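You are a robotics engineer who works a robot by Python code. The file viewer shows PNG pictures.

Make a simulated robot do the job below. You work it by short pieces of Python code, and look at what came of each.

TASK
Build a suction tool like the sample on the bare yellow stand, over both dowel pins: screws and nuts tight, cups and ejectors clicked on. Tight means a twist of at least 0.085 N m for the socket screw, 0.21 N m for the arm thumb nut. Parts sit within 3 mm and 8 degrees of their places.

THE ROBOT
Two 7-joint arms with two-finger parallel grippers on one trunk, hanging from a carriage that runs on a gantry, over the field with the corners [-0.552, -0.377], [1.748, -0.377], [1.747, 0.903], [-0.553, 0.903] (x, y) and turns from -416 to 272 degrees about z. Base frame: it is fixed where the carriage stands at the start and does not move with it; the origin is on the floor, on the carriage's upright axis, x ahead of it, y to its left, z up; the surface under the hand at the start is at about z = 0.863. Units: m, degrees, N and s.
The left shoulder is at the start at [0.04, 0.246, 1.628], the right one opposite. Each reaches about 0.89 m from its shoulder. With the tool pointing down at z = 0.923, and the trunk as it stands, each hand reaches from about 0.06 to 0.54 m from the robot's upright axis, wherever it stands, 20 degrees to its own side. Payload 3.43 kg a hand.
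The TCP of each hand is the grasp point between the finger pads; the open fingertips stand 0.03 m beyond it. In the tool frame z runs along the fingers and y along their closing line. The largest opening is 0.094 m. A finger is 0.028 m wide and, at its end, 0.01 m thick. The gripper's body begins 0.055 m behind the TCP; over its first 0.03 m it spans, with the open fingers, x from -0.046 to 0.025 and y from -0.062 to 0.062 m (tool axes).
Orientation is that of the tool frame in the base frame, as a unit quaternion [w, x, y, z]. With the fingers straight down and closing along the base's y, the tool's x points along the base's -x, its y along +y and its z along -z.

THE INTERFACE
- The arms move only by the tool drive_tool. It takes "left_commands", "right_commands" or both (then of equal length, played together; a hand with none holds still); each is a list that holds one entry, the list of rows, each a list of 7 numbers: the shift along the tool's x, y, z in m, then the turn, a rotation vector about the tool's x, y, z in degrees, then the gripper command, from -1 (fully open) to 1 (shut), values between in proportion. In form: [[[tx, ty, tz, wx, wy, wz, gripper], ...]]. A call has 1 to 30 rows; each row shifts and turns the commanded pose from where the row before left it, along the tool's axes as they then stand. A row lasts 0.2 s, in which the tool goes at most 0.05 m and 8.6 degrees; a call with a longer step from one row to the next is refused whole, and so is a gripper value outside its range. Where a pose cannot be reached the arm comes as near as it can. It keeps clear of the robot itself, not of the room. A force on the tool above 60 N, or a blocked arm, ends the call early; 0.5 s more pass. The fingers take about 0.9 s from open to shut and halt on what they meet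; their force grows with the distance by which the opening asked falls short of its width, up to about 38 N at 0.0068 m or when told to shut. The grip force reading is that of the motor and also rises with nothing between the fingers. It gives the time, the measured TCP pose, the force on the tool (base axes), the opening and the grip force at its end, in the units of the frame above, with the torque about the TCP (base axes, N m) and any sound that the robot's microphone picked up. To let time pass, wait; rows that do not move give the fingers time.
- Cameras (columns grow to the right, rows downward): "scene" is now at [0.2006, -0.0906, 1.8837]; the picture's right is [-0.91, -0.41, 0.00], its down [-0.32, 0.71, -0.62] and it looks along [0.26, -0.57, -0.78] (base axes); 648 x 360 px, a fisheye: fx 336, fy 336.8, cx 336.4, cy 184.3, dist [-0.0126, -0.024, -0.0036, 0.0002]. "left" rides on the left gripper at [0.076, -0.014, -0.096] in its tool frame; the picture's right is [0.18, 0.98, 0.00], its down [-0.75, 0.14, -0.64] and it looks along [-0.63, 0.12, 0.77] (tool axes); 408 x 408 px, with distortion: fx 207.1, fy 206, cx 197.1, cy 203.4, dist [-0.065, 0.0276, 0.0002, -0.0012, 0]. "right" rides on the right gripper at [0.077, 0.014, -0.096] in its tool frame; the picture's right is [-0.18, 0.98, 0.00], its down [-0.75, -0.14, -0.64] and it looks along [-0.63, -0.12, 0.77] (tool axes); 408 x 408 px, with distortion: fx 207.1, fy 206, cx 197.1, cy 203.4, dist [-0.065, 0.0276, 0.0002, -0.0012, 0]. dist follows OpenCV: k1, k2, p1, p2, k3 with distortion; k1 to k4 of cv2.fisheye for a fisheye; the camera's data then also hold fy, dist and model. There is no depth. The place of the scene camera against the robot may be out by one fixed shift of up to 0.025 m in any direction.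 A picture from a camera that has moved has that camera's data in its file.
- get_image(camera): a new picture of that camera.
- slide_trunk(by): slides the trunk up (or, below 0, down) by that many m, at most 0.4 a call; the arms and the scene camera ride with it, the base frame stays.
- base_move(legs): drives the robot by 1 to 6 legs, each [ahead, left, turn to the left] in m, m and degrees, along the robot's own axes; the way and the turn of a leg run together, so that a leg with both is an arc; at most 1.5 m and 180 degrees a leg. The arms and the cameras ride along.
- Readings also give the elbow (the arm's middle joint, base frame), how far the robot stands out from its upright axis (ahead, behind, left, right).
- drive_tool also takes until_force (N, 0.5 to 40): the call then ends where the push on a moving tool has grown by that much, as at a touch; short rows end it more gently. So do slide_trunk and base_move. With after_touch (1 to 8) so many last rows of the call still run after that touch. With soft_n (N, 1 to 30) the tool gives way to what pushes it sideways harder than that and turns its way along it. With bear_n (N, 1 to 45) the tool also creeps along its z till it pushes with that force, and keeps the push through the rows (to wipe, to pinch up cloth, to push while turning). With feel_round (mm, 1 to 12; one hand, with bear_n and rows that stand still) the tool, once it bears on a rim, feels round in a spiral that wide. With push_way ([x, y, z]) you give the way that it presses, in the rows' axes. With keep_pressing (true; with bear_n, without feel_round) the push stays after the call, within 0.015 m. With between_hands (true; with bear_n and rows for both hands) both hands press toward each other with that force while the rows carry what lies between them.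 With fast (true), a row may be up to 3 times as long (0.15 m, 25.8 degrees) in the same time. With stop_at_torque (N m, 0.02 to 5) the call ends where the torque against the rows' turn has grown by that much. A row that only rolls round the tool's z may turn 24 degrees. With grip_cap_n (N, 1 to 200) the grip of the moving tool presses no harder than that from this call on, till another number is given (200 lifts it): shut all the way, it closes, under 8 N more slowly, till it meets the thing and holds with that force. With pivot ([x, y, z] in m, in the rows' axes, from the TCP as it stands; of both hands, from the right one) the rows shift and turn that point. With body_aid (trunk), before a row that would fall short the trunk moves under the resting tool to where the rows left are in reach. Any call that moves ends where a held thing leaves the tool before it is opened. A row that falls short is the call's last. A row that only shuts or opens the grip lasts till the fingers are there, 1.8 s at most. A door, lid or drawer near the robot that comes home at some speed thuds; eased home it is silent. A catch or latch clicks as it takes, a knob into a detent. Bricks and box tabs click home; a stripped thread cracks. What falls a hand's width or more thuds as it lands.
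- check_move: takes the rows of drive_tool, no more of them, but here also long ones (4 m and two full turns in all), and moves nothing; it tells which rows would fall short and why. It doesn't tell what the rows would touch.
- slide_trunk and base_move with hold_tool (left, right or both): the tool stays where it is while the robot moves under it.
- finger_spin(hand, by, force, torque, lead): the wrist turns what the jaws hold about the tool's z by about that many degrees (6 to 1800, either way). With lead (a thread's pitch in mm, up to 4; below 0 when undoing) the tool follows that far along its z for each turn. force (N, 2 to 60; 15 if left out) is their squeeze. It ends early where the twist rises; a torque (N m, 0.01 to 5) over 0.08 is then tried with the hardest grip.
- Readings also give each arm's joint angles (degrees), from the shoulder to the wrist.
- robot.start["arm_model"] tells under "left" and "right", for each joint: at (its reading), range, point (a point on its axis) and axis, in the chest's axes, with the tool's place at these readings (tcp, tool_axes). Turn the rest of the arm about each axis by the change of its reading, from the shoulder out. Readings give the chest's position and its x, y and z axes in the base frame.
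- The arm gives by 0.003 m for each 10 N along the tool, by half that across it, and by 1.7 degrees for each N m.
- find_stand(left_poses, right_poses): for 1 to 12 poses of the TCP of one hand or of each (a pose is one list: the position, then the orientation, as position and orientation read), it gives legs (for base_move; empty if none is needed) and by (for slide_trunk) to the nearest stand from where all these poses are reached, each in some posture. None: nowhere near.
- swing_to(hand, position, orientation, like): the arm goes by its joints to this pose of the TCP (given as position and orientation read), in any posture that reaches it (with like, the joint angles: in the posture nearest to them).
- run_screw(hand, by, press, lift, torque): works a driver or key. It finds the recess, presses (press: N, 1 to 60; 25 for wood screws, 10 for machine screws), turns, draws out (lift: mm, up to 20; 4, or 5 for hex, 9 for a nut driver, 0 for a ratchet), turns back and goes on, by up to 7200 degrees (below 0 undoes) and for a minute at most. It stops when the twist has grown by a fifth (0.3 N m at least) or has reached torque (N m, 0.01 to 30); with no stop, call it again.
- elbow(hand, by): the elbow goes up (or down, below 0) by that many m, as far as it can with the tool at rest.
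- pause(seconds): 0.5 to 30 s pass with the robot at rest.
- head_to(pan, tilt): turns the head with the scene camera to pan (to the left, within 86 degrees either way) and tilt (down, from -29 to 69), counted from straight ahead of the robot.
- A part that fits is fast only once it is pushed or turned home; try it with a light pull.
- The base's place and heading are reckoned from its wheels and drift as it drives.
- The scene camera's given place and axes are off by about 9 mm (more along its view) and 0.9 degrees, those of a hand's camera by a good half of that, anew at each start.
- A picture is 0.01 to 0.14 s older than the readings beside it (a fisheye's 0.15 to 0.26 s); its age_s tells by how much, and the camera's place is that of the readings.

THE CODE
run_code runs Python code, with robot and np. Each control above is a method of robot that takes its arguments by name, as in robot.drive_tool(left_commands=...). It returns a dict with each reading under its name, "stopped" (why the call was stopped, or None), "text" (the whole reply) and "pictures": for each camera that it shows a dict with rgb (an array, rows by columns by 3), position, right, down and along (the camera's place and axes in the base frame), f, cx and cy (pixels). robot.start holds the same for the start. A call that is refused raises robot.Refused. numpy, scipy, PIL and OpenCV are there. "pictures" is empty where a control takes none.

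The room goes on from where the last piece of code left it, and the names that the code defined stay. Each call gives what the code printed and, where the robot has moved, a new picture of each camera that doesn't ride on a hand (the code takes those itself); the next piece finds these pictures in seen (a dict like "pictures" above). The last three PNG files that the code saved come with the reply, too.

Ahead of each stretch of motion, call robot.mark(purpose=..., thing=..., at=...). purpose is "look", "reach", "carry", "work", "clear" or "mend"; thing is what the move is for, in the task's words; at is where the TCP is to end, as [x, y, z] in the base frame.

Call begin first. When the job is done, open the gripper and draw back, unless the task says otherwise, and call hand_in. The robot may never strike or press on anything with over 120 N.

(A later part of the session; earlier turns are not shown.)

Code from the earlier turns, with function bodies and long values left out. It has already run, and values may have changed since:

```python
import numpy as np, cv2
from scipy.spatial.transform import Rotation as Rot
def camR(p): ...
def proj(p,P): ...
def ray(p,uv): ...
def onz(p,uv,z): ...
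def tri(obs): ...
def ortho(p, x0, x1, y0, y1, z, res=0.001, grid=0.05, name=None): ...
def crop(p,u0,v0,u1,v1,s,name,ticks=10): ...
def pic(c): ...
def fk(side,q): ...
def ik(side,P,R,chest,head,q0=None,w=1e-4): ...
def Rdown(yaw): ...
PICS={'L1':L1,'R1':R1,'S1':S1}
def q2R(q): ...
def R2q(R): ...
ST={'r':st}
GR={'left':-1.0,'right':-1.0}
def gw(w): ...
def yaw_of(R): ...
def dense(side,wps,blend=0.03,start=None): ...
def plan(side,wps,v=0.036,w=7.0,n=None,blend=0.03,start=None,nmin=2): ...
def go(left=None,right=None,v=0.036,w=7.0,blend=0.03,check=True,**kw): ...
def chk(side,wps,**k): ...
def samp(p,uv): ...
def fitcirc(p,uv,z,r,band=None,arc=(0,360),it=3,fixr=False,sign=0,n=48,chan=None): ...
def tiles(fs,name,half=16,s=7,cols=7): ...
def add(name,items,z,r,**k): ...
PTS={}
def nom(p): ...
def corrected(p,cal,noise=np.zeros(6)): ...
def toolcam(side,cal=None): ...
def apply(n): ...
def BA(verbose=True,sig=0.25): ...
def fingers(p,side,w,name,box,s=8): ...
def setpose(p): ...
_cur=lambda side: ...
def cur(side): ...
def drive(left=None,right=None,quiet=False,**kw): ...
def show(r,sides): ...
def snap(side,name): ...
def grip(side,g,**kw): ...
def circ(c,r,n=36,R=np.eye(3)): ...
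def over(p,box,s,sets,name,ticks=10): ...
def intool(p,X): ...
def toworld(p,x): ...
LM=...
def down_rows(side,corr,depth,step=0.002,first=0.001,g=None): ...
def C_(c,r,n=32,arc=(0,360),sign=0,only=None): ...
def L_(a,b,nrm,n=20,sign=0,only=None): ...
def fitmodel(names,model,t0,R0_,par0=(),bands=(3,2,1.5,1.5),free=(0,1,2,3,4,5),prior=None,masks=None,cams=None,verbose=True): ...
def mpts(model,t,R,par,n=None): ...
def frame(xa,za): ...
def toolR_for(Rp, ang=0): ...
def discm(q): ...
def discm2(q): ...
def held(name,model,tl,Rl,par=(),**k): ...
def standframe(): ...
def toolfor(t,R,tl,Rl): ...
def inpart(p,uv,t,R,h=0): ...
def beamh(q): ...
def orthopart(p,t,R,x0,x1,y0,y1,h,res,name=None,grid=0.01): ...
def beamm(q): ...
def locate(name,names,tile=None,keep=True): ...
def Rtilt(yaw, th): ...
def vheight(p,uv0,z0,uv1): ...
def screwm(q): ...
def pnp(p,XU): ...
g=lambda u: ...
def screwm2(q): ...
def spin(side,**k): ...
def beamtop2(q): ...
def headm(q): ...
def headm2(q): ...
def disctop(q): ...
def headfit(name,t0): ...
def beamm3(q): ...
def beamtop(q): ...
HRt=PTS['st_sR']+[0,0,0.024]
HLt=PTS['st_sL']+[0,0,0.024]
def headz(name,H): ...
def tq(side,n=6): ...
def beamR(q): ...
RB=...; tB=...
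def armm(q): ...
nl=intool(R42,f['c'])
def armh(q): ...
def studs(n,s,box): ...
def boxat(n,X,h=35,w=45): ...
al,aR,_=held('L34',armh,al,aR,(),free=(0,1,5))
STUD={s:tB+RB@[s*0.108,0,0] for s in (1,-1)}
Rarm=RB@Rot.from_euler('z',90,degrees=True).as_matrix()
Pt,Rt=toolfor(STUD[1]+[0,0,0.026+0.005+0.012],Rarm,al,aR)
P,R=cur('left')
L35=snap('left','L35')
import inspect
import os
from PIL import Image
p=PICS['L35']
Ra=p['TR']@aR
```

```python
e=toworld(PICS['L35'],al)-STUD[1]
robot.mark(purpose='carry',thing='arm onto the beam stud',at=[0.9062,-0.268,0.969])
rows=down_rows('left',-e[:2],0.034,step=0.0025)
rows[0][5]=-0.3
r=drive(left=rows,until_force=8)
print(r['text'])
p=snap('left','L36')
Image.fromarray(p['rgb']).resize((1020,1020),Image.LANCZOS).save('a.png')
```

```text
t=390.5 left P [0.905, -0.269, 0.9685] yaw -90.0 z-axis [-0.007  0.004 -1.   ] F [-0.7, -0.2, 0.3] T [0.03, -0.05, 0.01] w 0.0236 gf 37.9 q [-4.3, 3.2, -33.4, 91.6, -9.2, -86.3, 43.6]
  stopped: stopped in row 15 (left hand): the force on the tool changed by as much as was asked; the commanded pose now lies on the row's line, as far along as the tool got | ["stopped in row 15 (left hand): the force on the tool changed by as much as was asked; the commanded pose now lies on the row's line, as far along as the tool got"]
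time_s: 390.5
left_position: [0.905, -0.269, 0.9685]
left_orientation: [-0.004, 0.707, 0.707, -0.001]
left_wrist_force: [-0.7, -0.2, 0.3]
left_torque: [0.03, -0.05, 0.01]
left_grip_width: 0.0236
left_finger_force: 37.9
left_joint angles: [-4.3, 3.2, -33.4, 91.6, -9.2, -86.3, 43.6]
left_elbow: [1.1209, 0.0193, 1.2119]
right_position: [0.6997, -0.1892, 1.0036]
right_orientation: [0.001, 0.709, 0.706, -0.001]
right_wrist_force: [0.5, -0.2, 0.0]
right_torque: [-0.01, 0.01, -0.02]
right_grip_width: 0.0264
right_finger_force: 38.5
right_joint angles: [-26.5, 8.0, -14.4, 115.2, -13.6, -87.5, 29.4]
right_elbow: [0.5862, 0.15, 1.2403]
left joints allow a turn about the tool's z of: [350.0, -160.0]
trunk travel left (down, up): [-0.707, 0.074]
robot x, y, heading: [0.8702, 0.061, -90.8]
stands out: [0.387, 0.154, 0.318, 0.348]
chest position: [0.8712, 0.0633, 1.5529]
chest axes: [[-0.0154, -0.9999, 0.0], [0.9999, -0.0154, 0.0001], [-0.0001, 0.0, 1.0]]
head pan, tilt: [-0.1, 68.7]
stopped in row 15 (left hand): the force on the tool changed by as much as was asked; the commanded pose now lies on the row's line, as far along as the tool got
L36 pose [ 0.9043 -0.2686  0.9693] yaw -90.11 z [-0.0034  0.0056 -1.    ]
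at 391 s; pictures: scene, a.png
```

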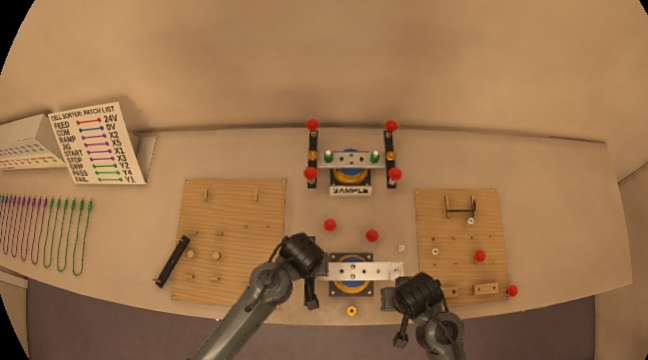

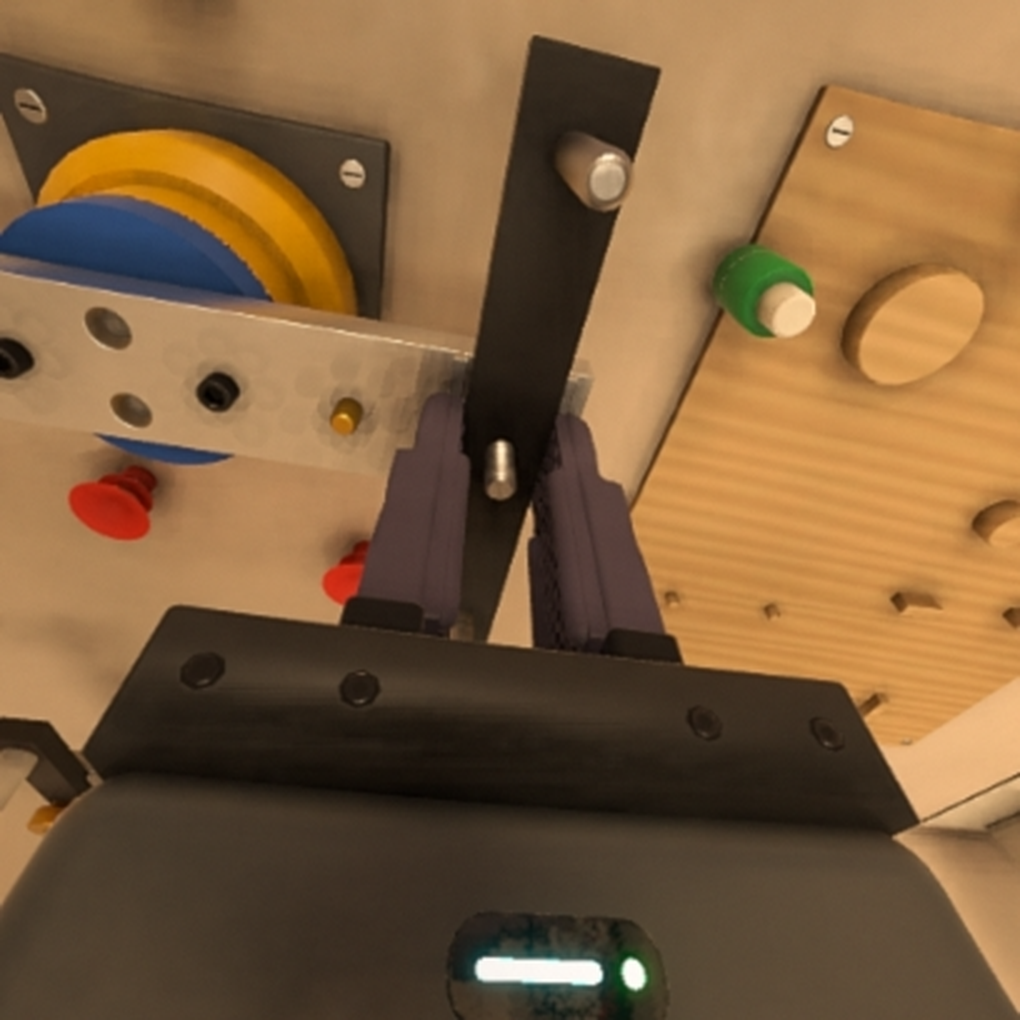

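```python
locate('L36',['st_b1','st_b2','st_b3','st_b4','cup790'],tile='t.png',keep=False)
p=PICS['L36']; print(toworld(p,al)-STUD[1], (p['TR']@aR))
s=seen['scene']
print({k:v for k,v in s.items() if k!='rgb'})
im=Image.fromarray(s['rgb']).crop((140,200,300,330)).resize((1280,1040),Image.LANCZOS); im.save('b.png')
print(list(PICS.keys()))
print(PTS)
```

```text
L36 located [ 0.9046 -0.2692  0.9686] z [-0.0005  0.0027 -1.    ] yaw -90.26 with ['st_b2', 'st_b3', 'st_b4', 'cup790'] res 2.47 shift [ 0.2 -0.3 -0.9]
[-0.0014 -0.0012  0.0116] [[ 0.0024 -1.      0.0006]
 [ 1.      0.0024 -0.0007]
 [ 0.0007  0.0006  1.    ]]
{'position': array([ 0.8674, -0.1666,  1.7832]), 'right': array([-0.9998,  0.0174, -0.0001]), 'down': array([ 0.0162,  0.9317, -0.363 ]), 'along': array([-0.0063, -0.3629, -0.9318]), 'f': 336.0, 'cx': 336.4, 'cy': 184.3, 'fy': 336.8, 'dist': array([-0.0126, -0.024 , -0.0036,  0.0002]), 'model': 'fisheye', 'age_s': 0.241}
['L1', 'R1', 'S1', 'S2', 'L2', 'R2', 'L3', 'R3', 'S3', 'L4', 'R4', 'S4', 'R5', 'R6', 'R7', 'R8', 'R9', 'R10', 'R11', 'R12', 'R13', 'L5', 'R14', 'L6', 'L7', 'L8', 'L9', 'L10', 'L11', 'L12', 'L13', 'L14', 'L15', 'R15', 'L16', 'L17', 'L18', 'L19', 'R16', 'L20', 'R17', 'L21', 'R18', 'R19', 'R20', 'L22', 'R21', 'L23', 'R22', 'L24', 'L25', 'L26', 'R23', 'R24', 'R25', 'R26', 'R27', 'R28', 'R29', 'R30', 'R31', 'L27', 'R32', 'L28', 'R33', 'L29', 'R34', 'L30', 'R35', 'R36', 'R37', 'R38', 'R39', 'L31', 'R40', 'R41', 'R42', 'L32', 'L33', 'L34', 'L35', 'L36']
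{'sp_a': array([ 0.448 , -0.4061,  0.8914]), 'sp_b': array([ 0.5655, -0.3216,  0.8905]), 'sp_c': array([ 0.6614, -0.3352,  0.8842]), 'pin2': array([ 0.5767, -0.3552,  0.8996]), 'peg1': array([ 0.3776, -0.3613,  0.8729]), 'peg2': array([ 0.4392, -0.3607,  0.8723]), 'peg3': array([ 0.5011, -0.3609,  0.8706]), 'bs1': array([ 0.5982, -0.5057,  0.8627]), 'bh1': array([ 1.0233, -0.4798,  0.8808]), 'bh2': array([ 1.0167, -0.5039,  0.88  ]), 'bh3': array([ 0.9931, -0.4842,  0.8781]), 'bh4': array([ 1.0469, -0.4991,  0.8825]), 'snutL': array([ 0.905 , -0.5755,  0.9592]), 'scup': array([ 0.6904, -0.504 ,  0.9988]), 'cup900': array([ 0.8567, -0.3997,  0.8864]), 'st_far': array([ 0.7984, -0.2791,  0.9083]), 'st_sR': array([ 0.7703, -0.2666,  0.9083]), 'st_b1': array([ 0.7492, -0.3155,  0.8668]), 'dh1': array([ 1.2432, -0.4721,  0.8822]), 'dh2': array([ 1.2646, -0.4852,  0.8784]), 'dh3': array([ 1.2395, -0.503 ,  0.8829]), 'dh4': array([ 1.2683, -0.4544,  0.8777]), 'armB_p1': array([ 1.2851, -0.3393,  0.9166]), 'bs2': array([ 1.3024, -0.5319,  0.8728]), 'st_near': array([ 0.7983, -0.2541,  0.9083]), 'st_sL': array([ 0.8263, -0.2666,  0.9083]), 'pin1': array([ 0.685 , -0.3012,  0.8946]), 'st_b2': array([ 0.7494, -0.2176,  0.8669]), 'rail_c': array([ 1.228 , -0.4693,  0.883 ]), 'blk_c': array([ 1.268 , -0.3762,  0.8799]), 'st_b3': array([ 0.8471, -0.3153,  0.8672]), 'st_b4': array([ 0.8472, -0.2176,  0.8671]), 'nut1': array([ 0.7982, -0.167 ,  0.8724]), 'bs3': array([ 0.998 , -0.5362,  0.8632]), 'armA_h': array([ 0.9584, -0.3342,  0.8744]), 'nut2': array([ 0.8618, -0.1674,  0.8741]), 'sp_d': array([ 0.7031, -0.1797,  0.8841]), 'blkh1': array([ 0.563 , -0.2063,  0.8766]), 'blkh2': array([ 0.5132, -0.2067,  0.876 ]), 'bs5': array([ 0.5979, -0.1764,  0.8645]), 'cup350': array([ 0.3295, -0.1909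,  0.8933]), 'cup790': array([ 0.7414, -0.37  ,  0.8867]), 'bm_s': array([ 0.7709, -0.262 ,  0.9321]), 'bm_n': array([ 0.7999, -0.2525,  0.932 ])}
at 391 s; pictures: t.png, b.png
```

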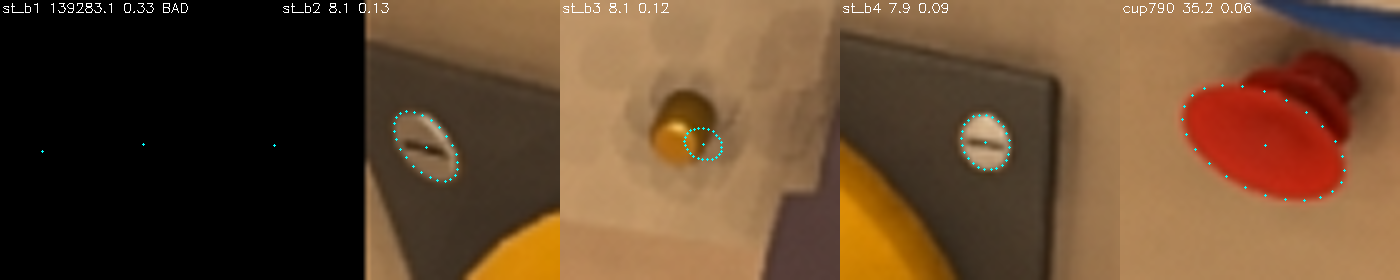

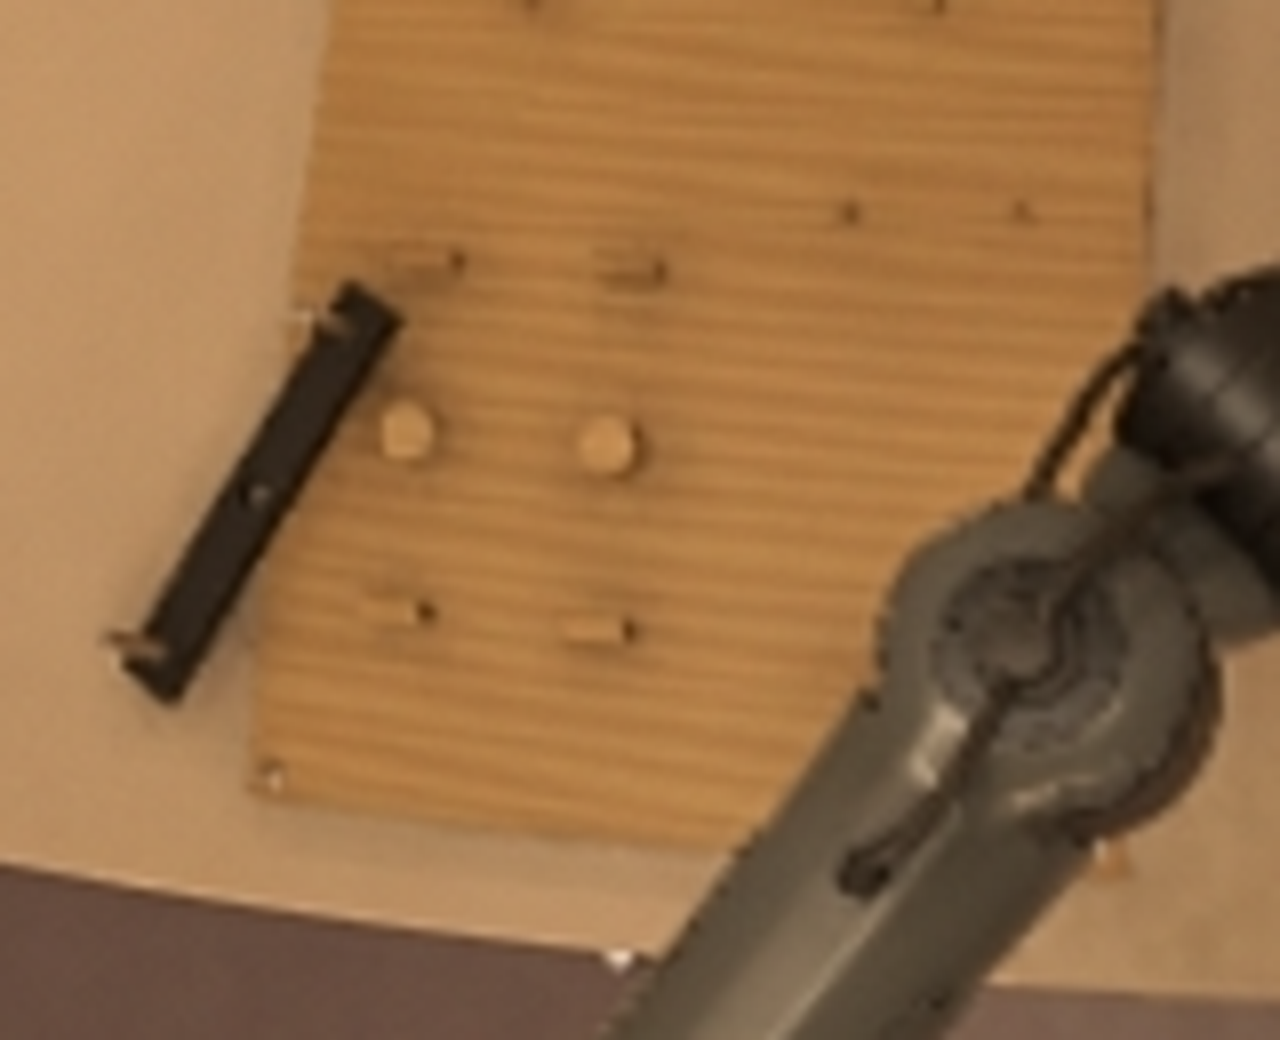

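```python
locate('L36',['st_b2','st_b4','cup790'],keep=False)
p=PICS['L36']; print(toworld(p,al)-STUD[1], (p['TR']@aR))
s=dict(seen['scene'])
def sc(u,v): return np.array([140+(u+0.5)/8-0.5,200+(v+0.5)/8-0.5])
for nm,(u,v,z) in dict(hole=(252,493,0.876),endfar=(375,303,0.878),endnear=(148,685,0.871),pinfar=(300,318,0.915),pinnear=(112,648,0.908),peg1=(407,430,0.875),peg2=(607,446,0.875),bscrew=(275,777,0.864),pegs=(440,262,0.87)).items():
    print(nm,onz(s,sc(u,v),z))
print('stand screws',proj(s,PTS['st_b1']),proj(s,PTS['st_b2']),proj(s,PTS['st_b3']),proj(s,PTS['st_b4']))
over(s,(300,235,400,320),10,[],'b.png')
print(nl)
```

```text
L36 located [ 0.9057 -0.2686  0.969 ] z [-0.0023  0.0047 -1.    ] yaw -90.07 with ['st_b2', 'st_b4', 'cup790'] res 0.14 shift [ 1.3  0.1 -0.4]
[-0.0003 -0.0005  0.012 ] [[-0.001  -1.      0.0024]
 [ 1.     -0.001  -0.0027]
 [ 0.0027  0.0024  1.    ]]
hole [ 1.3531 -0.2856  0.876 ]
endfar [ 1.306  -0.3592  0.878 ]
endnear [ 1.3968 -0.2101  0.871 ]
pinfar [ 1.3184 -0.3448  0.915 ]
pinnear [ 1.3922 -0.2203  0.908 ]
peg1 [ 1.2896 -0.3128  0.875 ]
peg2 [ 1.2089 -0.3102  0.875 ]
bscrew [ 1.3424 -0.181   0.864 ]
pegs [ 1.2839 -0.3773  0.87  ]
stand screws [[378.2931 253.9992]] [[379.7109 289.1919]] [[342.8842 255.0537]] [[343.6191 290.3926]]
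[0.0012 0.0003 0.0223]
at 391 s; pictures: b.png
```

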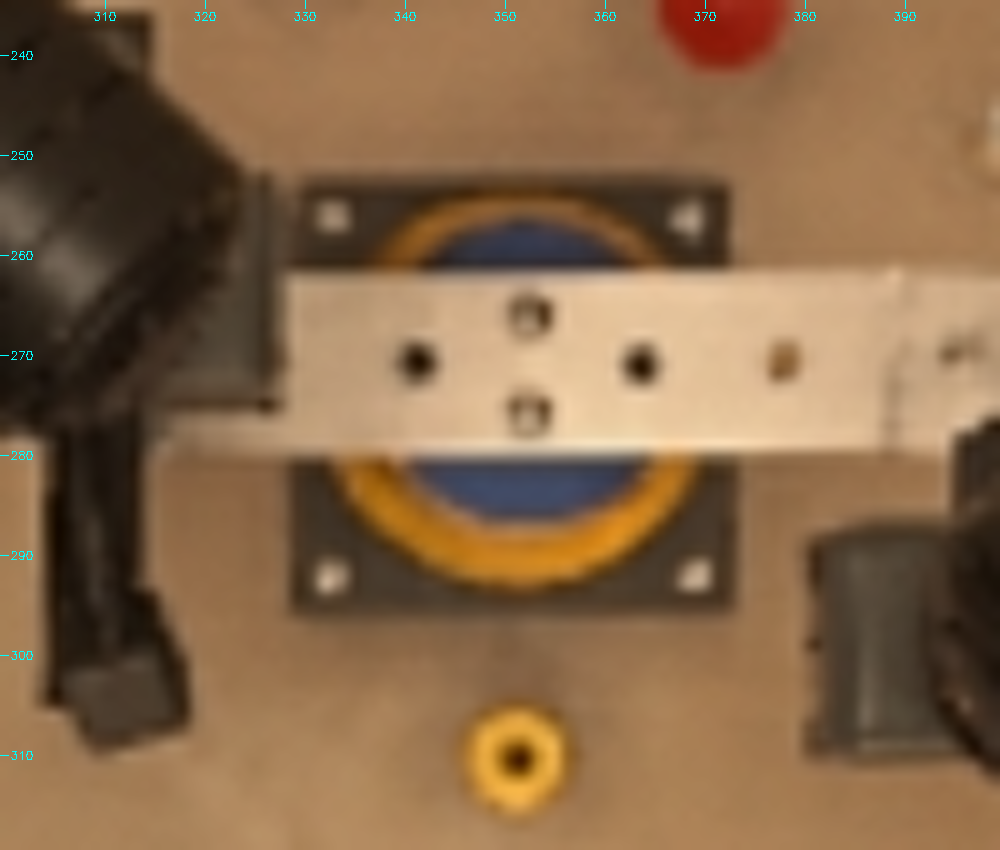

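```python
from scipy.spatial.transform import Rotation as Rot
from scipy.optimize import least_squares
ob=[(PTS['st_b1'],(368.3,256.3)),(PTS['st_b2'],(369.0,292.2)),(PTS['st_b3'],(332.8,256.2)),(PTS['st_b4'],(332.5,292.3)),(PTS['nut1'],(351.3,310.3)),(PTS['sp_a'],(470.7,221.0)),(PTS['sp_b'],(435.3,251.3))]
def adj(s,x):
    q=dict(s); R=Rot.from_rotvec(x[:3]).as_matrix()
    for k in ('right','down','along'): q[k]=R@s[k]
    q['position']=s['position']+x[3:]
    return q
f=lambda x:np.concatenate([proj(adj(s,x),P)[0]-np.array(uv) for P,uv in ob]+[x[3:]/0.03,x[:3]/0.05])
o=least_squares(f,np.zeros(6)); SX=o.x; print(SX,o.fun.round(1))
s2=adj(s,SX)
for nm,(u,v,z) in dict(hole=(252,493,0.876),endfar=(375,303,0.878),endnear=(148,685,0.871),pinfar=(300,318,0.915),pinnear=(112,648,0.908),peg1=(407,430,0.875),peg2=(607,446,0.875),bscrew=(275,777,0.864),pegs=(440,262,0.87)).items():
    print(nm,onz(s2,sc(u,v),z))
PL,RL=cur('left')
wl=[(PL+[0,0,0.04],RL,gw(0.045)),(np.array([1.0,-0.27,1.02]),Rdown(-95)),(np.array([1.27,-0.27,1.0]),Rdown(-116)),(np.array([1.322,-0.272,0.95]),Rdown(-120))]
print(chk('left',wl))
Rn=Rdown(-90)
Pn=np.array([STUD[1][0],STUD[1][1],0.958+0.0145+0.005])-Rn@nl
print(Pn)
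print(chk('right',[(np.array([0.80,-0.25,1.012]),Rn),(Pn,Rn)]))
```

```text
[-0.0014  0.0217  0.0203 -0.0109 -0.0032 -0.008 ] [ 0.3  0.   0.1 -0.3 -0.   0.2  0.1 -0.2 -0.2  0.4 -0.1 -0.  -0.1 -0.  -0.4 -0.1 -0.3 -0.   0.4  0.4]
hole [ 1.3154 -0.2782  0.876 ]
endfar [ 1.2712 -0.3515  0.878 ]
endnear [ 1.3561 -0.2033  0.871 ]
pinfar [ 1.2834 -0.3369  0.915 ]
pinnear [ 1.3522 -0.2134  0.908 ]
peg1 [ 1.2543 -0.3063  0.875 ]
peg2 [ 1.1756 -0.3056  0.875 ]
bscrew [ 1.3027 -0.1759  0.864 ]
pegs [ 1.25   -0.3699  0.87  ]
every row is in reach
[ 0.9059 -0.2679  0.9998]
right hand would fall short: row 5, 6, 7, 8 (row 5: the arm would meet the other arm; short by 0.017 m and 0.0 degrees; the last pose is in reach with the trunk moved by -0.25 m; with body_aid the robot looks for a place from which the rows are in reach)
at 391 s; pictures: scene
```

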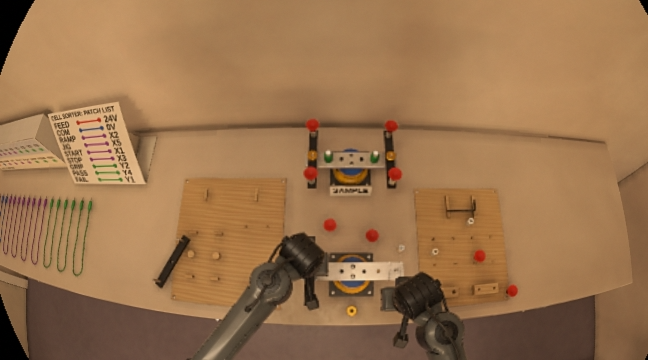

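```python
robot.mark(purpose='clear',thing='arm on the beam',at=[0.906,-0.2686,1.005])
grip('left',gw(0.040))
PL,RL=cur('left')
go(left=[(PL+[0,0,0.038],RL)],v=0.03)
robot.mark(purpose='reach',thing='second arm (left hand); thumb nut to the stud (right hand)',at=[1.3154,-0.2782,0.945])
PR,RR=cur('right')
wl=[(np.array([1.05,-0.27,1.01]),Rdown(-100)),(np.array([1.28,-0.275,0.995]),Rdown(-118),gw(0.05)),(np.array([1.3154,-0.279,0.945]),Rdown(-119.8),gw(0.05))]
wr=[(np.array([0.80,-0.25,1.012]),Rn),(Pn+[-0.01,0,0.008],Rn),(Pn,Rn)]
go(left=wl,right=wr)
p=snap('left','L37'); q=snap('right','R43')
Image.fromarray(p['rgb']).resize((1020,1020),Image.LANCZOS).save('a.png')
Image.fromarray(q['rgb']).resize((1020,1020),Image.LANCZOS).save('b.png')
```

```text
t=391.3 left P [0.9051, -0.269, 0.9684] yaw -90.0 z-axis [-0.004  0.004 -1.   ] F [0.2, 0.5, -0.3] T [-0.05, 0.0, 0.01] w 0.0402 gf 0.1 q [-4.2, 3.2, -33.4, 91.6, -9.2, -86.3, 43.6]
t=392.4 left P [0.9054, -0.2684, 1.0069] yaw -90.0 z-axis [-0.007  0.004 -1.   ] F [-0.3, -0.4, 0.1] T [-0.01, -0.01, 0.02] w 0.0402 gf 0.1 q [-5.5, 2.7, -32.4, 98.4, -9.5, -92.4, 42.8]
t=395.7 left P [1.3166, -0.2807, 0.9467] yaw -119.7 z-axis [ 0.009  0.005 -1.   ] F [0.1, -0.1, 0.1] T [-0.04, 0.01, -0.01] w 0.0503 gf 0.2 q [-4.9, 3.5, 35.2, 84.8, -35.2, -81.1, -29.0]
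t=395.7 right P [0.9056, -0.2683, 0.9994] yaw -90.2 z-axis [-0.    -0.003 -1.   ] F [-1.1, -0.1, -1.2] T [0.0, -0.02, -0.03] w 0.0264 gf 38.1 q [1.8, -1.7, -43.5, 88.2, -4.9, -90.7, 47.9]
L37 pose [ 1.3159 -0.2796  0.9475] yaw -119.88 z [ 0.0091  0.0041 -0.9999]
R43 pose [ 0.906  -0.2674  0.9989] yaw -90.26 z [ 0.0003 -0.0027 -1.    ]
at 396 s; pictures: scene, a.png, b.png
```

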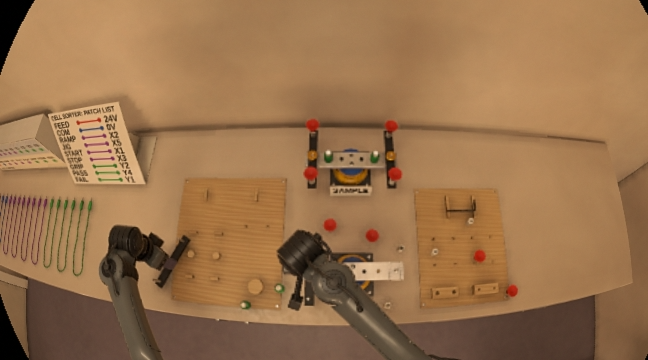

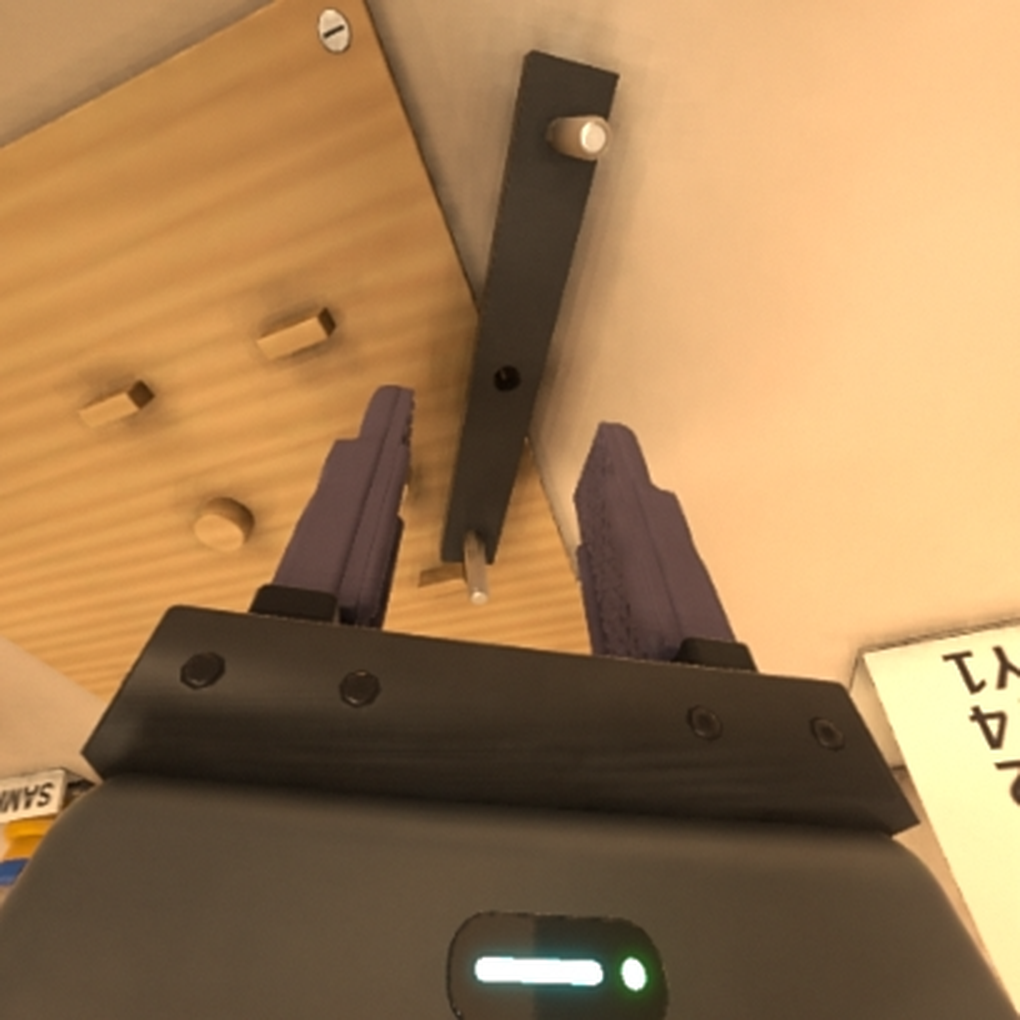

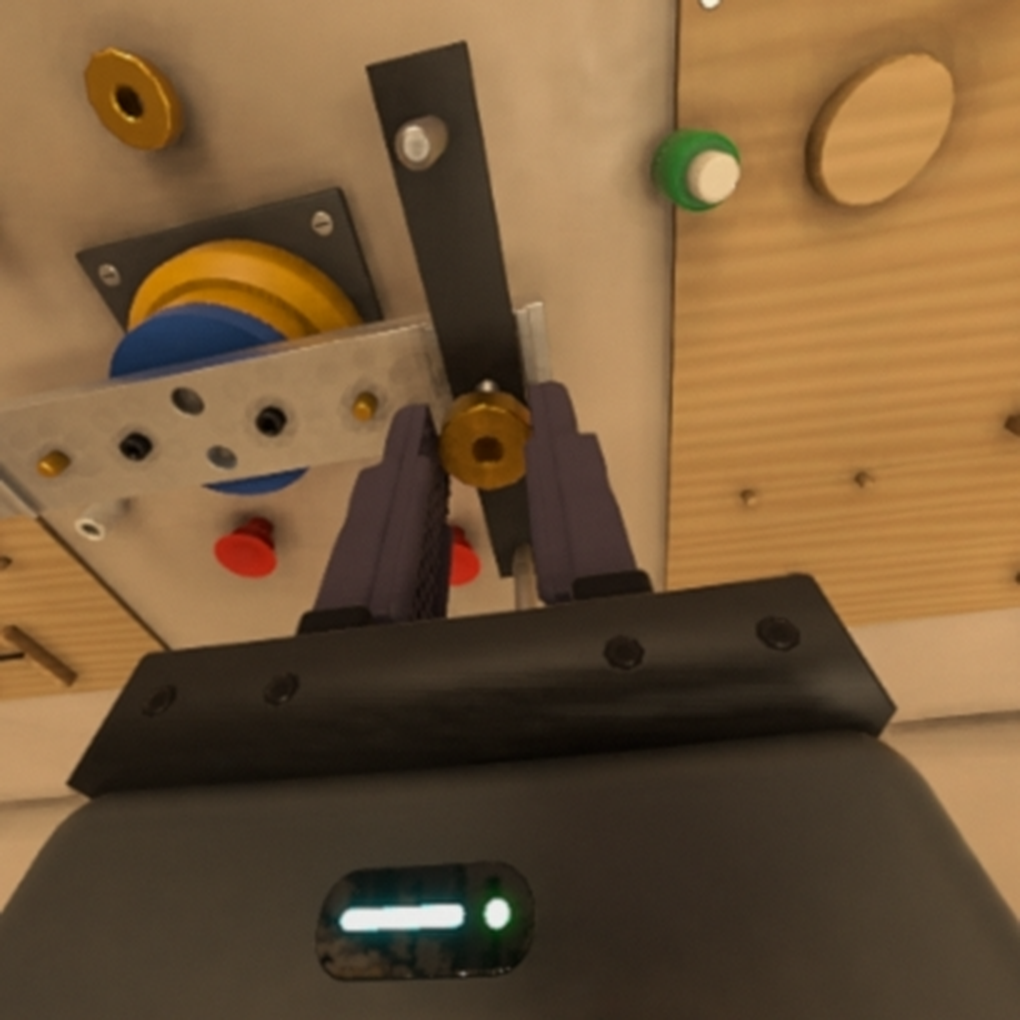

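```python
locate('R43',['st_b2','st_b4','cup790','nut1','sp_c'],tile='t.png',keep=False)
q=PICS['R43']
c=toworld(q,nl); print(c-STUD[1], c)
uv=proj(q,c)[0]
print(fitcirc(q,uv,c[2],0.0043,sign=1))
over(q,(165,135,225,205),14,[circ(c,0.0043),circ(c,0.0135),circ(STUD[1]+[0,0,0.0257],0.004),circ(STUD[1]+[0,0,0.012],0.0045)],'b.png')
```

```text
R43 located [ 0.9058 -0.2677  0.9994] z [ 0.0006 -0.0022 -1.    ] yaw -90.23 with ['st_b2', 'st_b4', 'cup790', 'nut1', 'sp_c'] res 0.39 shift [-0.3 -0.3  0.5]
[-0.      0.0002  0.0447] [ 0.9061 -0.2666  0.9771]
{'c': array([ 0.9061, -0.2668,  0.9771]), 'r': np.float64(0.004324444864975541), 'uv': array([194.5839, 179.5429]), 'rms': np.float64(0.2825372615811496), 'p': {'position': array([ 0.9223, -0.1896,  1.0978]), 'right': array([ 0.9822, -0.1877,  0.0023]), 'down': array([-0.1457, -0.7547,  0.6397]), 'along': array([-0.1183, -0.6287, -0.7686]), 'f': 207.1, 'cx': 197.1, 'cy': 203.4, 'fy': 206.0, 'dist': array([-0.065 ,  0.0276,  0.0002, -0.0012,  0.    ]), 'model': 'radial', 'age_s': 0.071, 'rgb': array([[[164, 128,  86],
        [165, 128,  86],
        [165, 128,  85],
        ...,
        [161, 110,  58],
        [164, 113,  59],
        [166, 114,  59]],

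       [[165, 128,  87],
        [166, 129,  86],
        [166, 129,  86],
        ...,
        [164, 113,  60],
        [167, 115,  61],
        [166, 114,  59]],

       [[167, 130,  88],
        [165, 128,  85],
        [166, 129,  86],
        ...,
        [164, 113,  60],
        [165, 114,  60],
        [167, 115,  60]],

       ...,

       [[ 71,  60,  45],
        [ 71,  60,  45],
        [ 72,  61,  45],
        ...,
        [ 85,  70,  52],
        [ 85,  70,  52],
        [ 85,  68,  51]],

       [[ 73,  61,  45],
        [ 72,  61,  45],
        [ 72,  61,  45],
        ...,
        [ 85,  71,  52],
        [ 85,  71,  53],
        [ 84,  69,  52]],

       [[ 72,  60,  45],
        [ 72,  61,  45],
        [ 73,  62,  45],
        ...,
        [ 85,  71,  51],
        [ 85,  70,  52],
        [ 86,  71,  53]]], shape=(408, 408, 3), dtype=uint8), 'side': 'right', 'tcp': array([ 0.9056, -0.2683,  0.9994]), 'R': array([[ 0.0042,  1.    , -0.    ],
       [ 1.    , -0.0042, -0.0028],
       [-0.0028,  0.    , -1.    ]]), 'w': 0.0264, 'nom': (array([ 0.9206, -0.1907,  1.0949]), array([[ 0.982 , -0.1889,  0.0008],
       [-0.145 , -0.7511,  0.6441],
       [-0.1211, -0.6326, -0.7649]])), 'TR': array([[ 0.0039,  1.    ,  0.0006],
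       [ 1.    , -0.0039, -0.0022],
       [-0.0022,  0.0006, -1.    ]]), 'TP': array([ 0.9058, -0.2677,  0.9994]), 'fl': array([[[164., 128.,  86.],
        [165., 128.,  86.],
        [165., 128.,  85.],
        ...,
        [161., 110.,  58.],
        [164., 113.,  59.],
        [166., 114.,  59.]],

       [[165., 128.,  87.],
        [166., 129.,  86.],
        [166., 129.,  86.],
        ...,
        [164., 113.,  60.],
        [167., 115.,  61.],
        [166., 114.,  59.]],

       [[167., 130.,  88.],
        [165., 128.,  85.],
        [166., 129.,  86.],
        ...,
        [164., 113.,  60.],
        [165., 114.,  60.],
        [167., 115.,  60.]],

       ...,

       [[ 71.,  60.,  45.],
        [ 71.,  60.,  45.],
        [ 72.,  61.,  45.],
        ...,
        [ 85.,  70.,  52.],
        [ 85.,  70.,  52.],
        [ 85.,  68.,  51.]],

       [[ 73.,  61.,  45.],
        [ 72.,  61.,  45.],
        [ 72.,  61.,  45.],
        ...,
        [ 85.,  71.,  52.],
        [ 85.,  71.,  53.],
        [ 84.,  69.,  52.]],

       [[ 72.,  60.,  45.],
        [ 72.,  61.,  45.],
        [ 73.,  62.,  45.],
        ...,
        [ 85.,  71.,  51.],
        [ 85.,  70.,  52.],
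        [ 86.,  71.,  53.]]], shape=(408, 408, 3))}}
at 396 s; pictures: t.png, b.png
```

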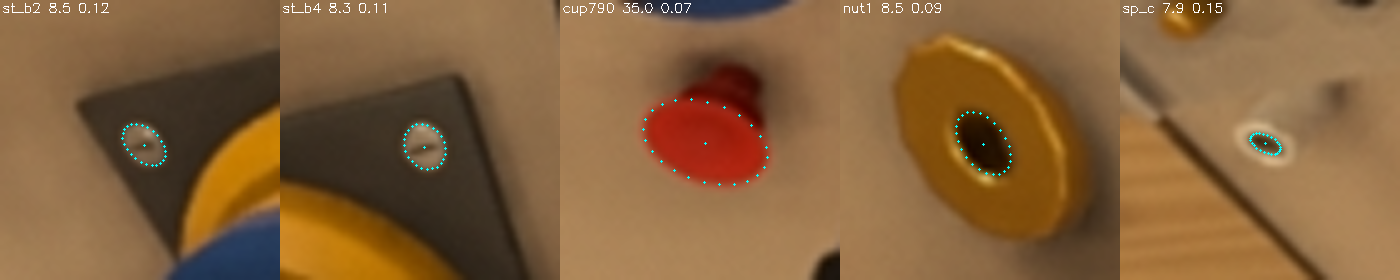

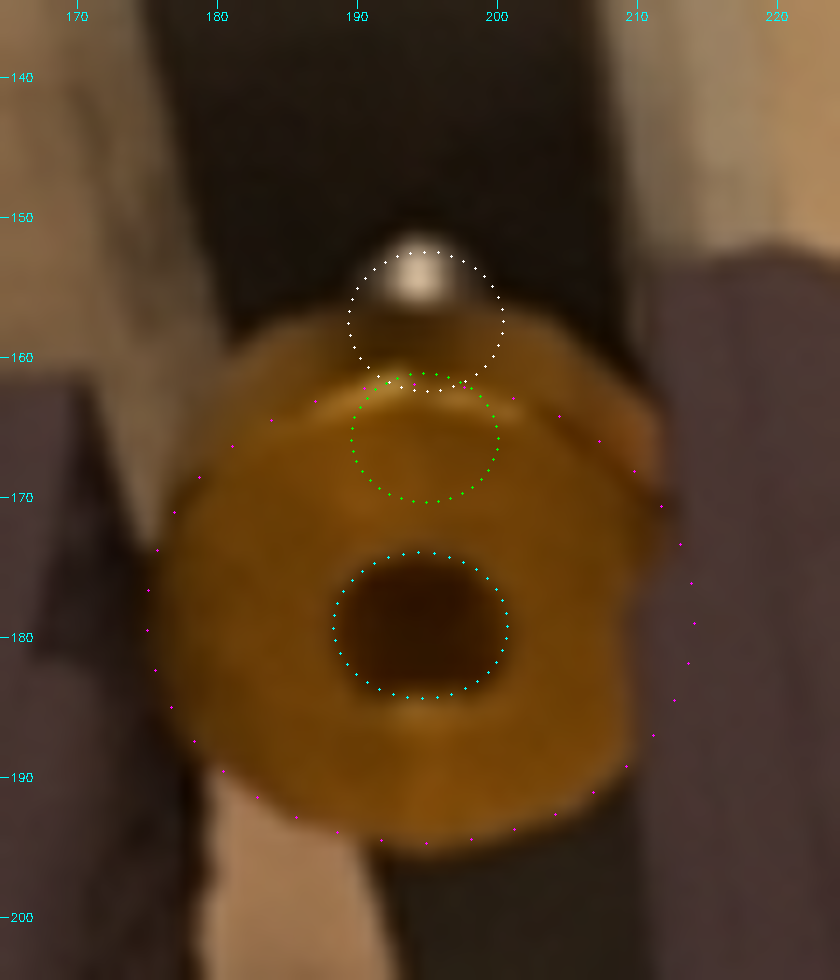

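```python
robot.mark(purpose='carry',thing='thumb nut onto the stud',at=[0.9056,-0.2677,0.985])
r=drive(right=down_rows('right',np.array([-0.0002,0.0]),0.020,step=0.0015),until_force=5)
q=snap('right','R44')
locate('R44',['st_b2','st_b4','cup790','nut1','sp_c'],keep=False)
c=toworld(q,nl); print(c-STUD[1], c)
Image.fromarray(q['rgb']).resize((1020,1020),Image.LANCZOS).save('a.png')
over(q,(165,135,225,205),14,[circ(c,0.0043),circ(STUD[1]+[0,0,0.0257],0.004)],'b.png')
```

```text
t=398.4 right P [0.9055, -0.2678, 0.9867] yaw -90.2 z-axis [-0.003  0.    -1.   ] F [0.3, 0.5, -0.7] T [0.01, 0.01, -0.01] w 0.0263 gf 37.7 q [2.1, -1.8, -43.8, 86.0, -4.7, -88.7, 47.9]
  stopped: stopped in row 11 (right hand): the force on the tool changed by as much as was asked; the commanded pose now lies on the row's line, as far along as the tool got | ["stopped in row 11 (right hand): the force on the tool changed by as much as was asked; the commanded pose now lies on the row's line, as far along as the tool got"]
R44 pose [ 0.9069 -0.2673  0.9872] yaw -90.24 z [ 0.0009 -0.0006 -1.    ]
R44 located [ 0.9063 -0.2676  0.9874] z [ 0.0014 -0.0001 -1.    ] yaw -90.24 with ['st_b2', 'st_b4', 'cup790', 'nut1', 'sp_c'] res 0.35 shift [-0.6 -0.4  0.2]
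[0.0005 0.0003 0.0327] [ 0.9067 -0.2664  0.9651]
at 398 s; pictures: scene, a.png, b.png
```

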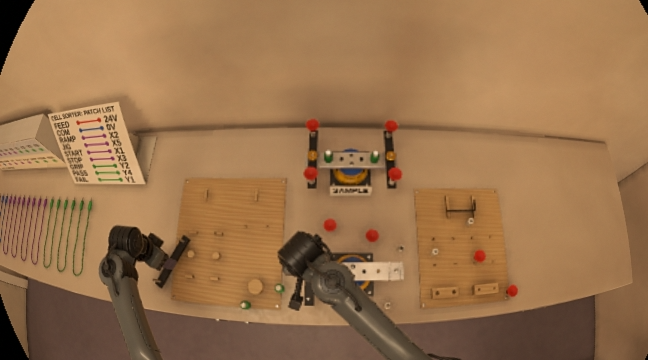

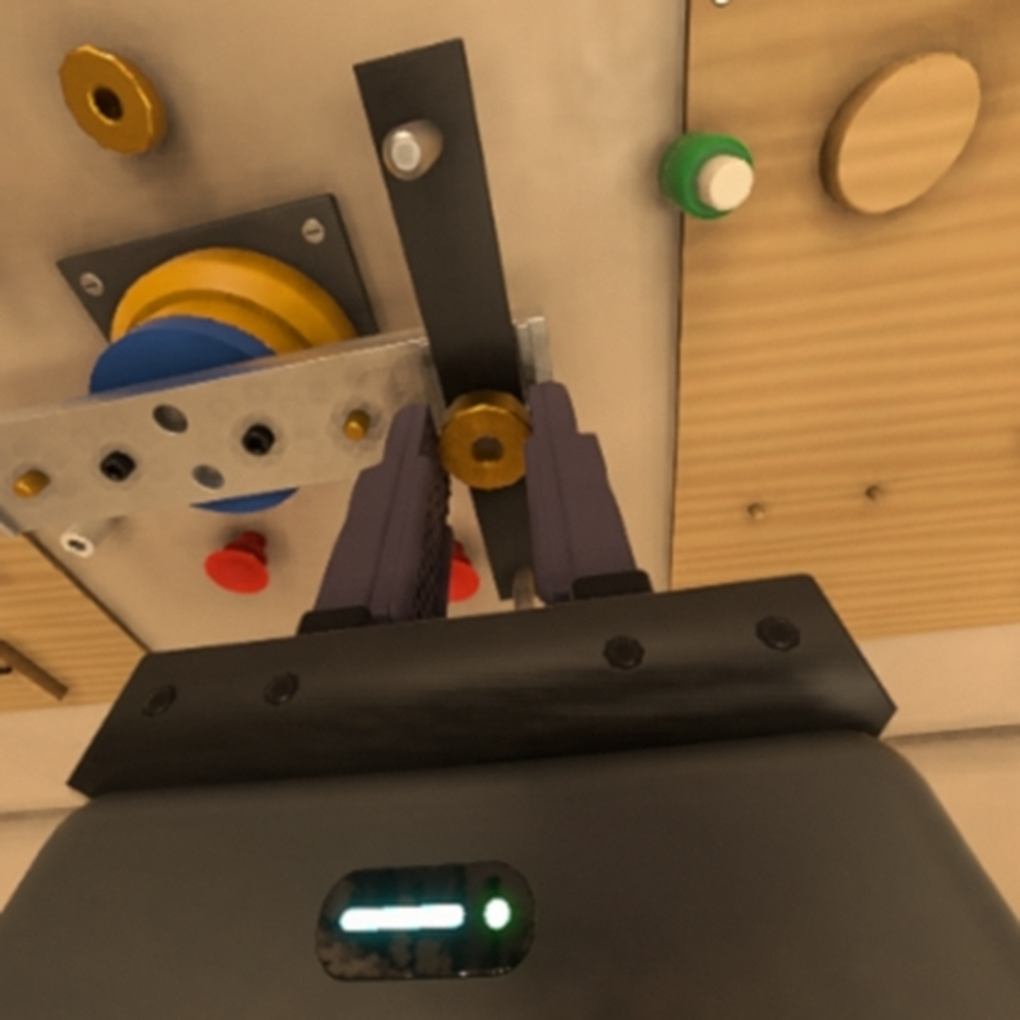

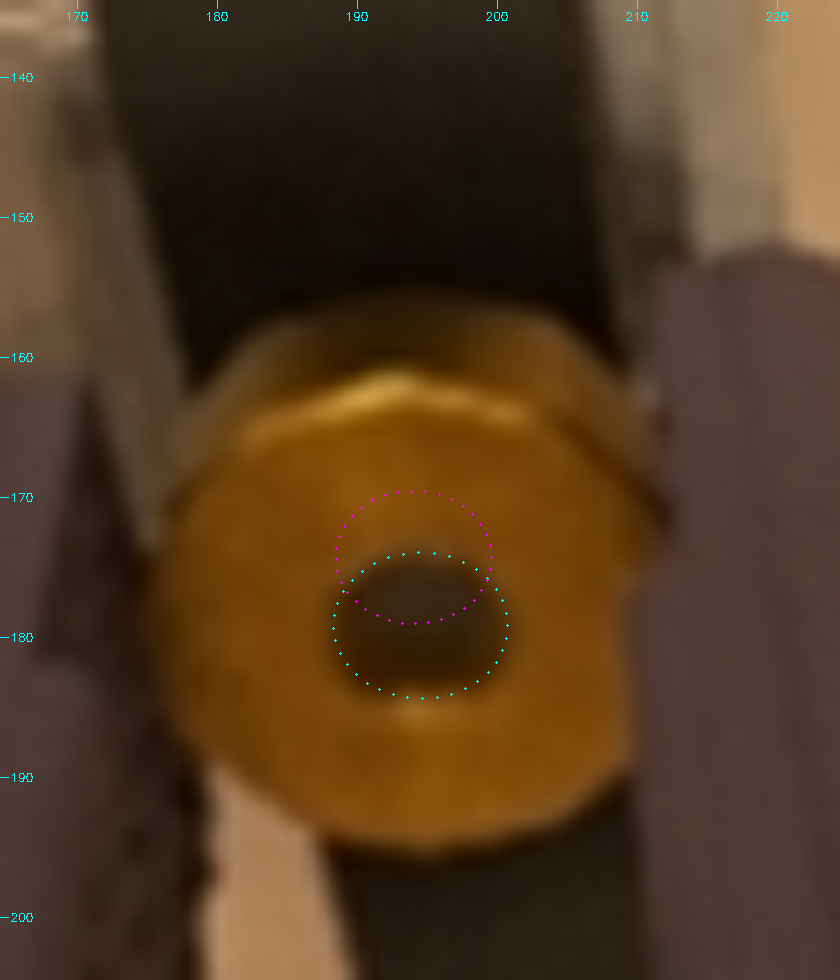

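```python
robot.mark(purpose='work',thing='arm thumb nut',at=[0.9061,-0.2666,0.981])
PR,RR=cur('right')
d=RR.T@np.array([-0.0001,0.0010,0.0])
drive(right=[[0,0,0,0,0,0,gw(0.033)],[d[0],d[1],d[2],0,0,0,gw(0.033)]])
r=spin('right',by=1800,force=15,torque=0.3,lead=1.1)
q=snap('right','R45')
Image.fromarray(q['rgb']).resize((1020,1020),Image.LANCZOS).save('a.png')
```

```text
t=399.5 right P [0.9061, -0.2672, 0.988] yaw -89.7 z-axis [-0.003 -0.    -1.   ] F [0.1, 0.3, -0.2] T [-0.02, 0.05, -0.04] w 0.0335 gf 0.0 q [2.0, -1.7, -43.9, 86.1, -4.9, -88.7, 47.7]
t=464.6 right P [0.9045, -0.2688, 0.9832] yaw -200.6 z-axis [-0.002  0.002 -1.   ] F [-0.7, -0.2, 0.1] T [-0.02, 0.02, -0.01] w 0.0416 gf 0.0 q [2.5, -5.7, -50.2, 81.9, 43.2, -87.2, 117.1]
  stopped: None | ['fingers rolled: 1010.0', 'strokes: 7']
R45 pose [ 0.9059 -0.2684  0.9841] yaw -200.77 z [-0.0024  0.0011 -1.    ]
at 465 s; pictures: scene, a.png
```

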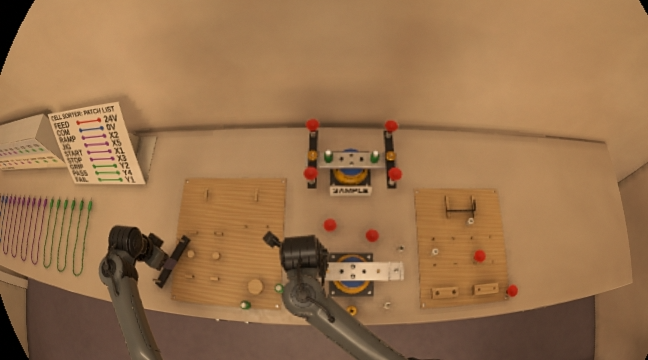

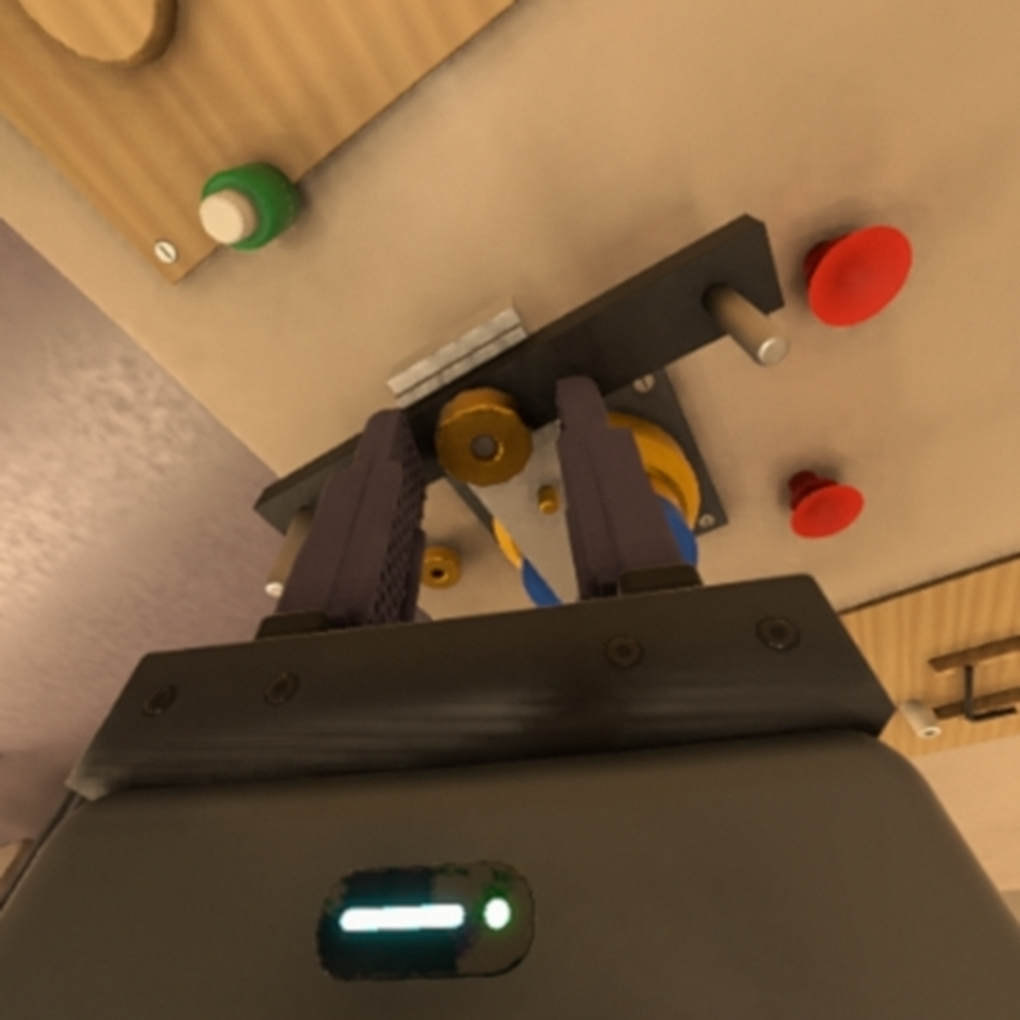

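```python
locate('R45',['st_b1','st_b3','cup790','cup900','nut1','sp_a'],tile='t.png',keep=False)
q=PICS['R45']
for z in (0.965,0.962,0.960,0.958):
    f_=fitcirc(q,proj(q,np.array([0.9062,-0.2667,z]))[0],z,0.0043,sign=1); print(z,f_['c'],f_['r'],f_['rms'])
c=np.array([0.9062,-0.2667,0.9615])
over(q,(160,140,230,210),14,[circ(c,0.0043),circ(c,0.0135),circ(STUD[1]+[0,0,0.0257],0.004)],'b.png')
```

```text
R45 located [ 0.9049 -0.2682  0.9845] z [-0.0032  0.0006 -1.    ] yaw -200.80 with ['st_b1', 'st_b3', 'cup790', 'cup900'] res 0.2 shift [-0.9  0.2  0.3]
0.965 [ 0.9063 -0.265   0.965 ] 0.0054460076590592136 0.42053713961013184
0.962 [ 0.9065 -0.2682  0.962 ] 0.004198198822712455 0.19139550900088573
0.96 [ 0.9055 -0.2675  0.96  ] 0.004268010231516565 0.19229192779668713
0.958 [ 0.9044 -0.2668  0.958 ] 0.0043383541480732455 0.19266053516030346
at 465 s; pictures: t.png, b.png
```

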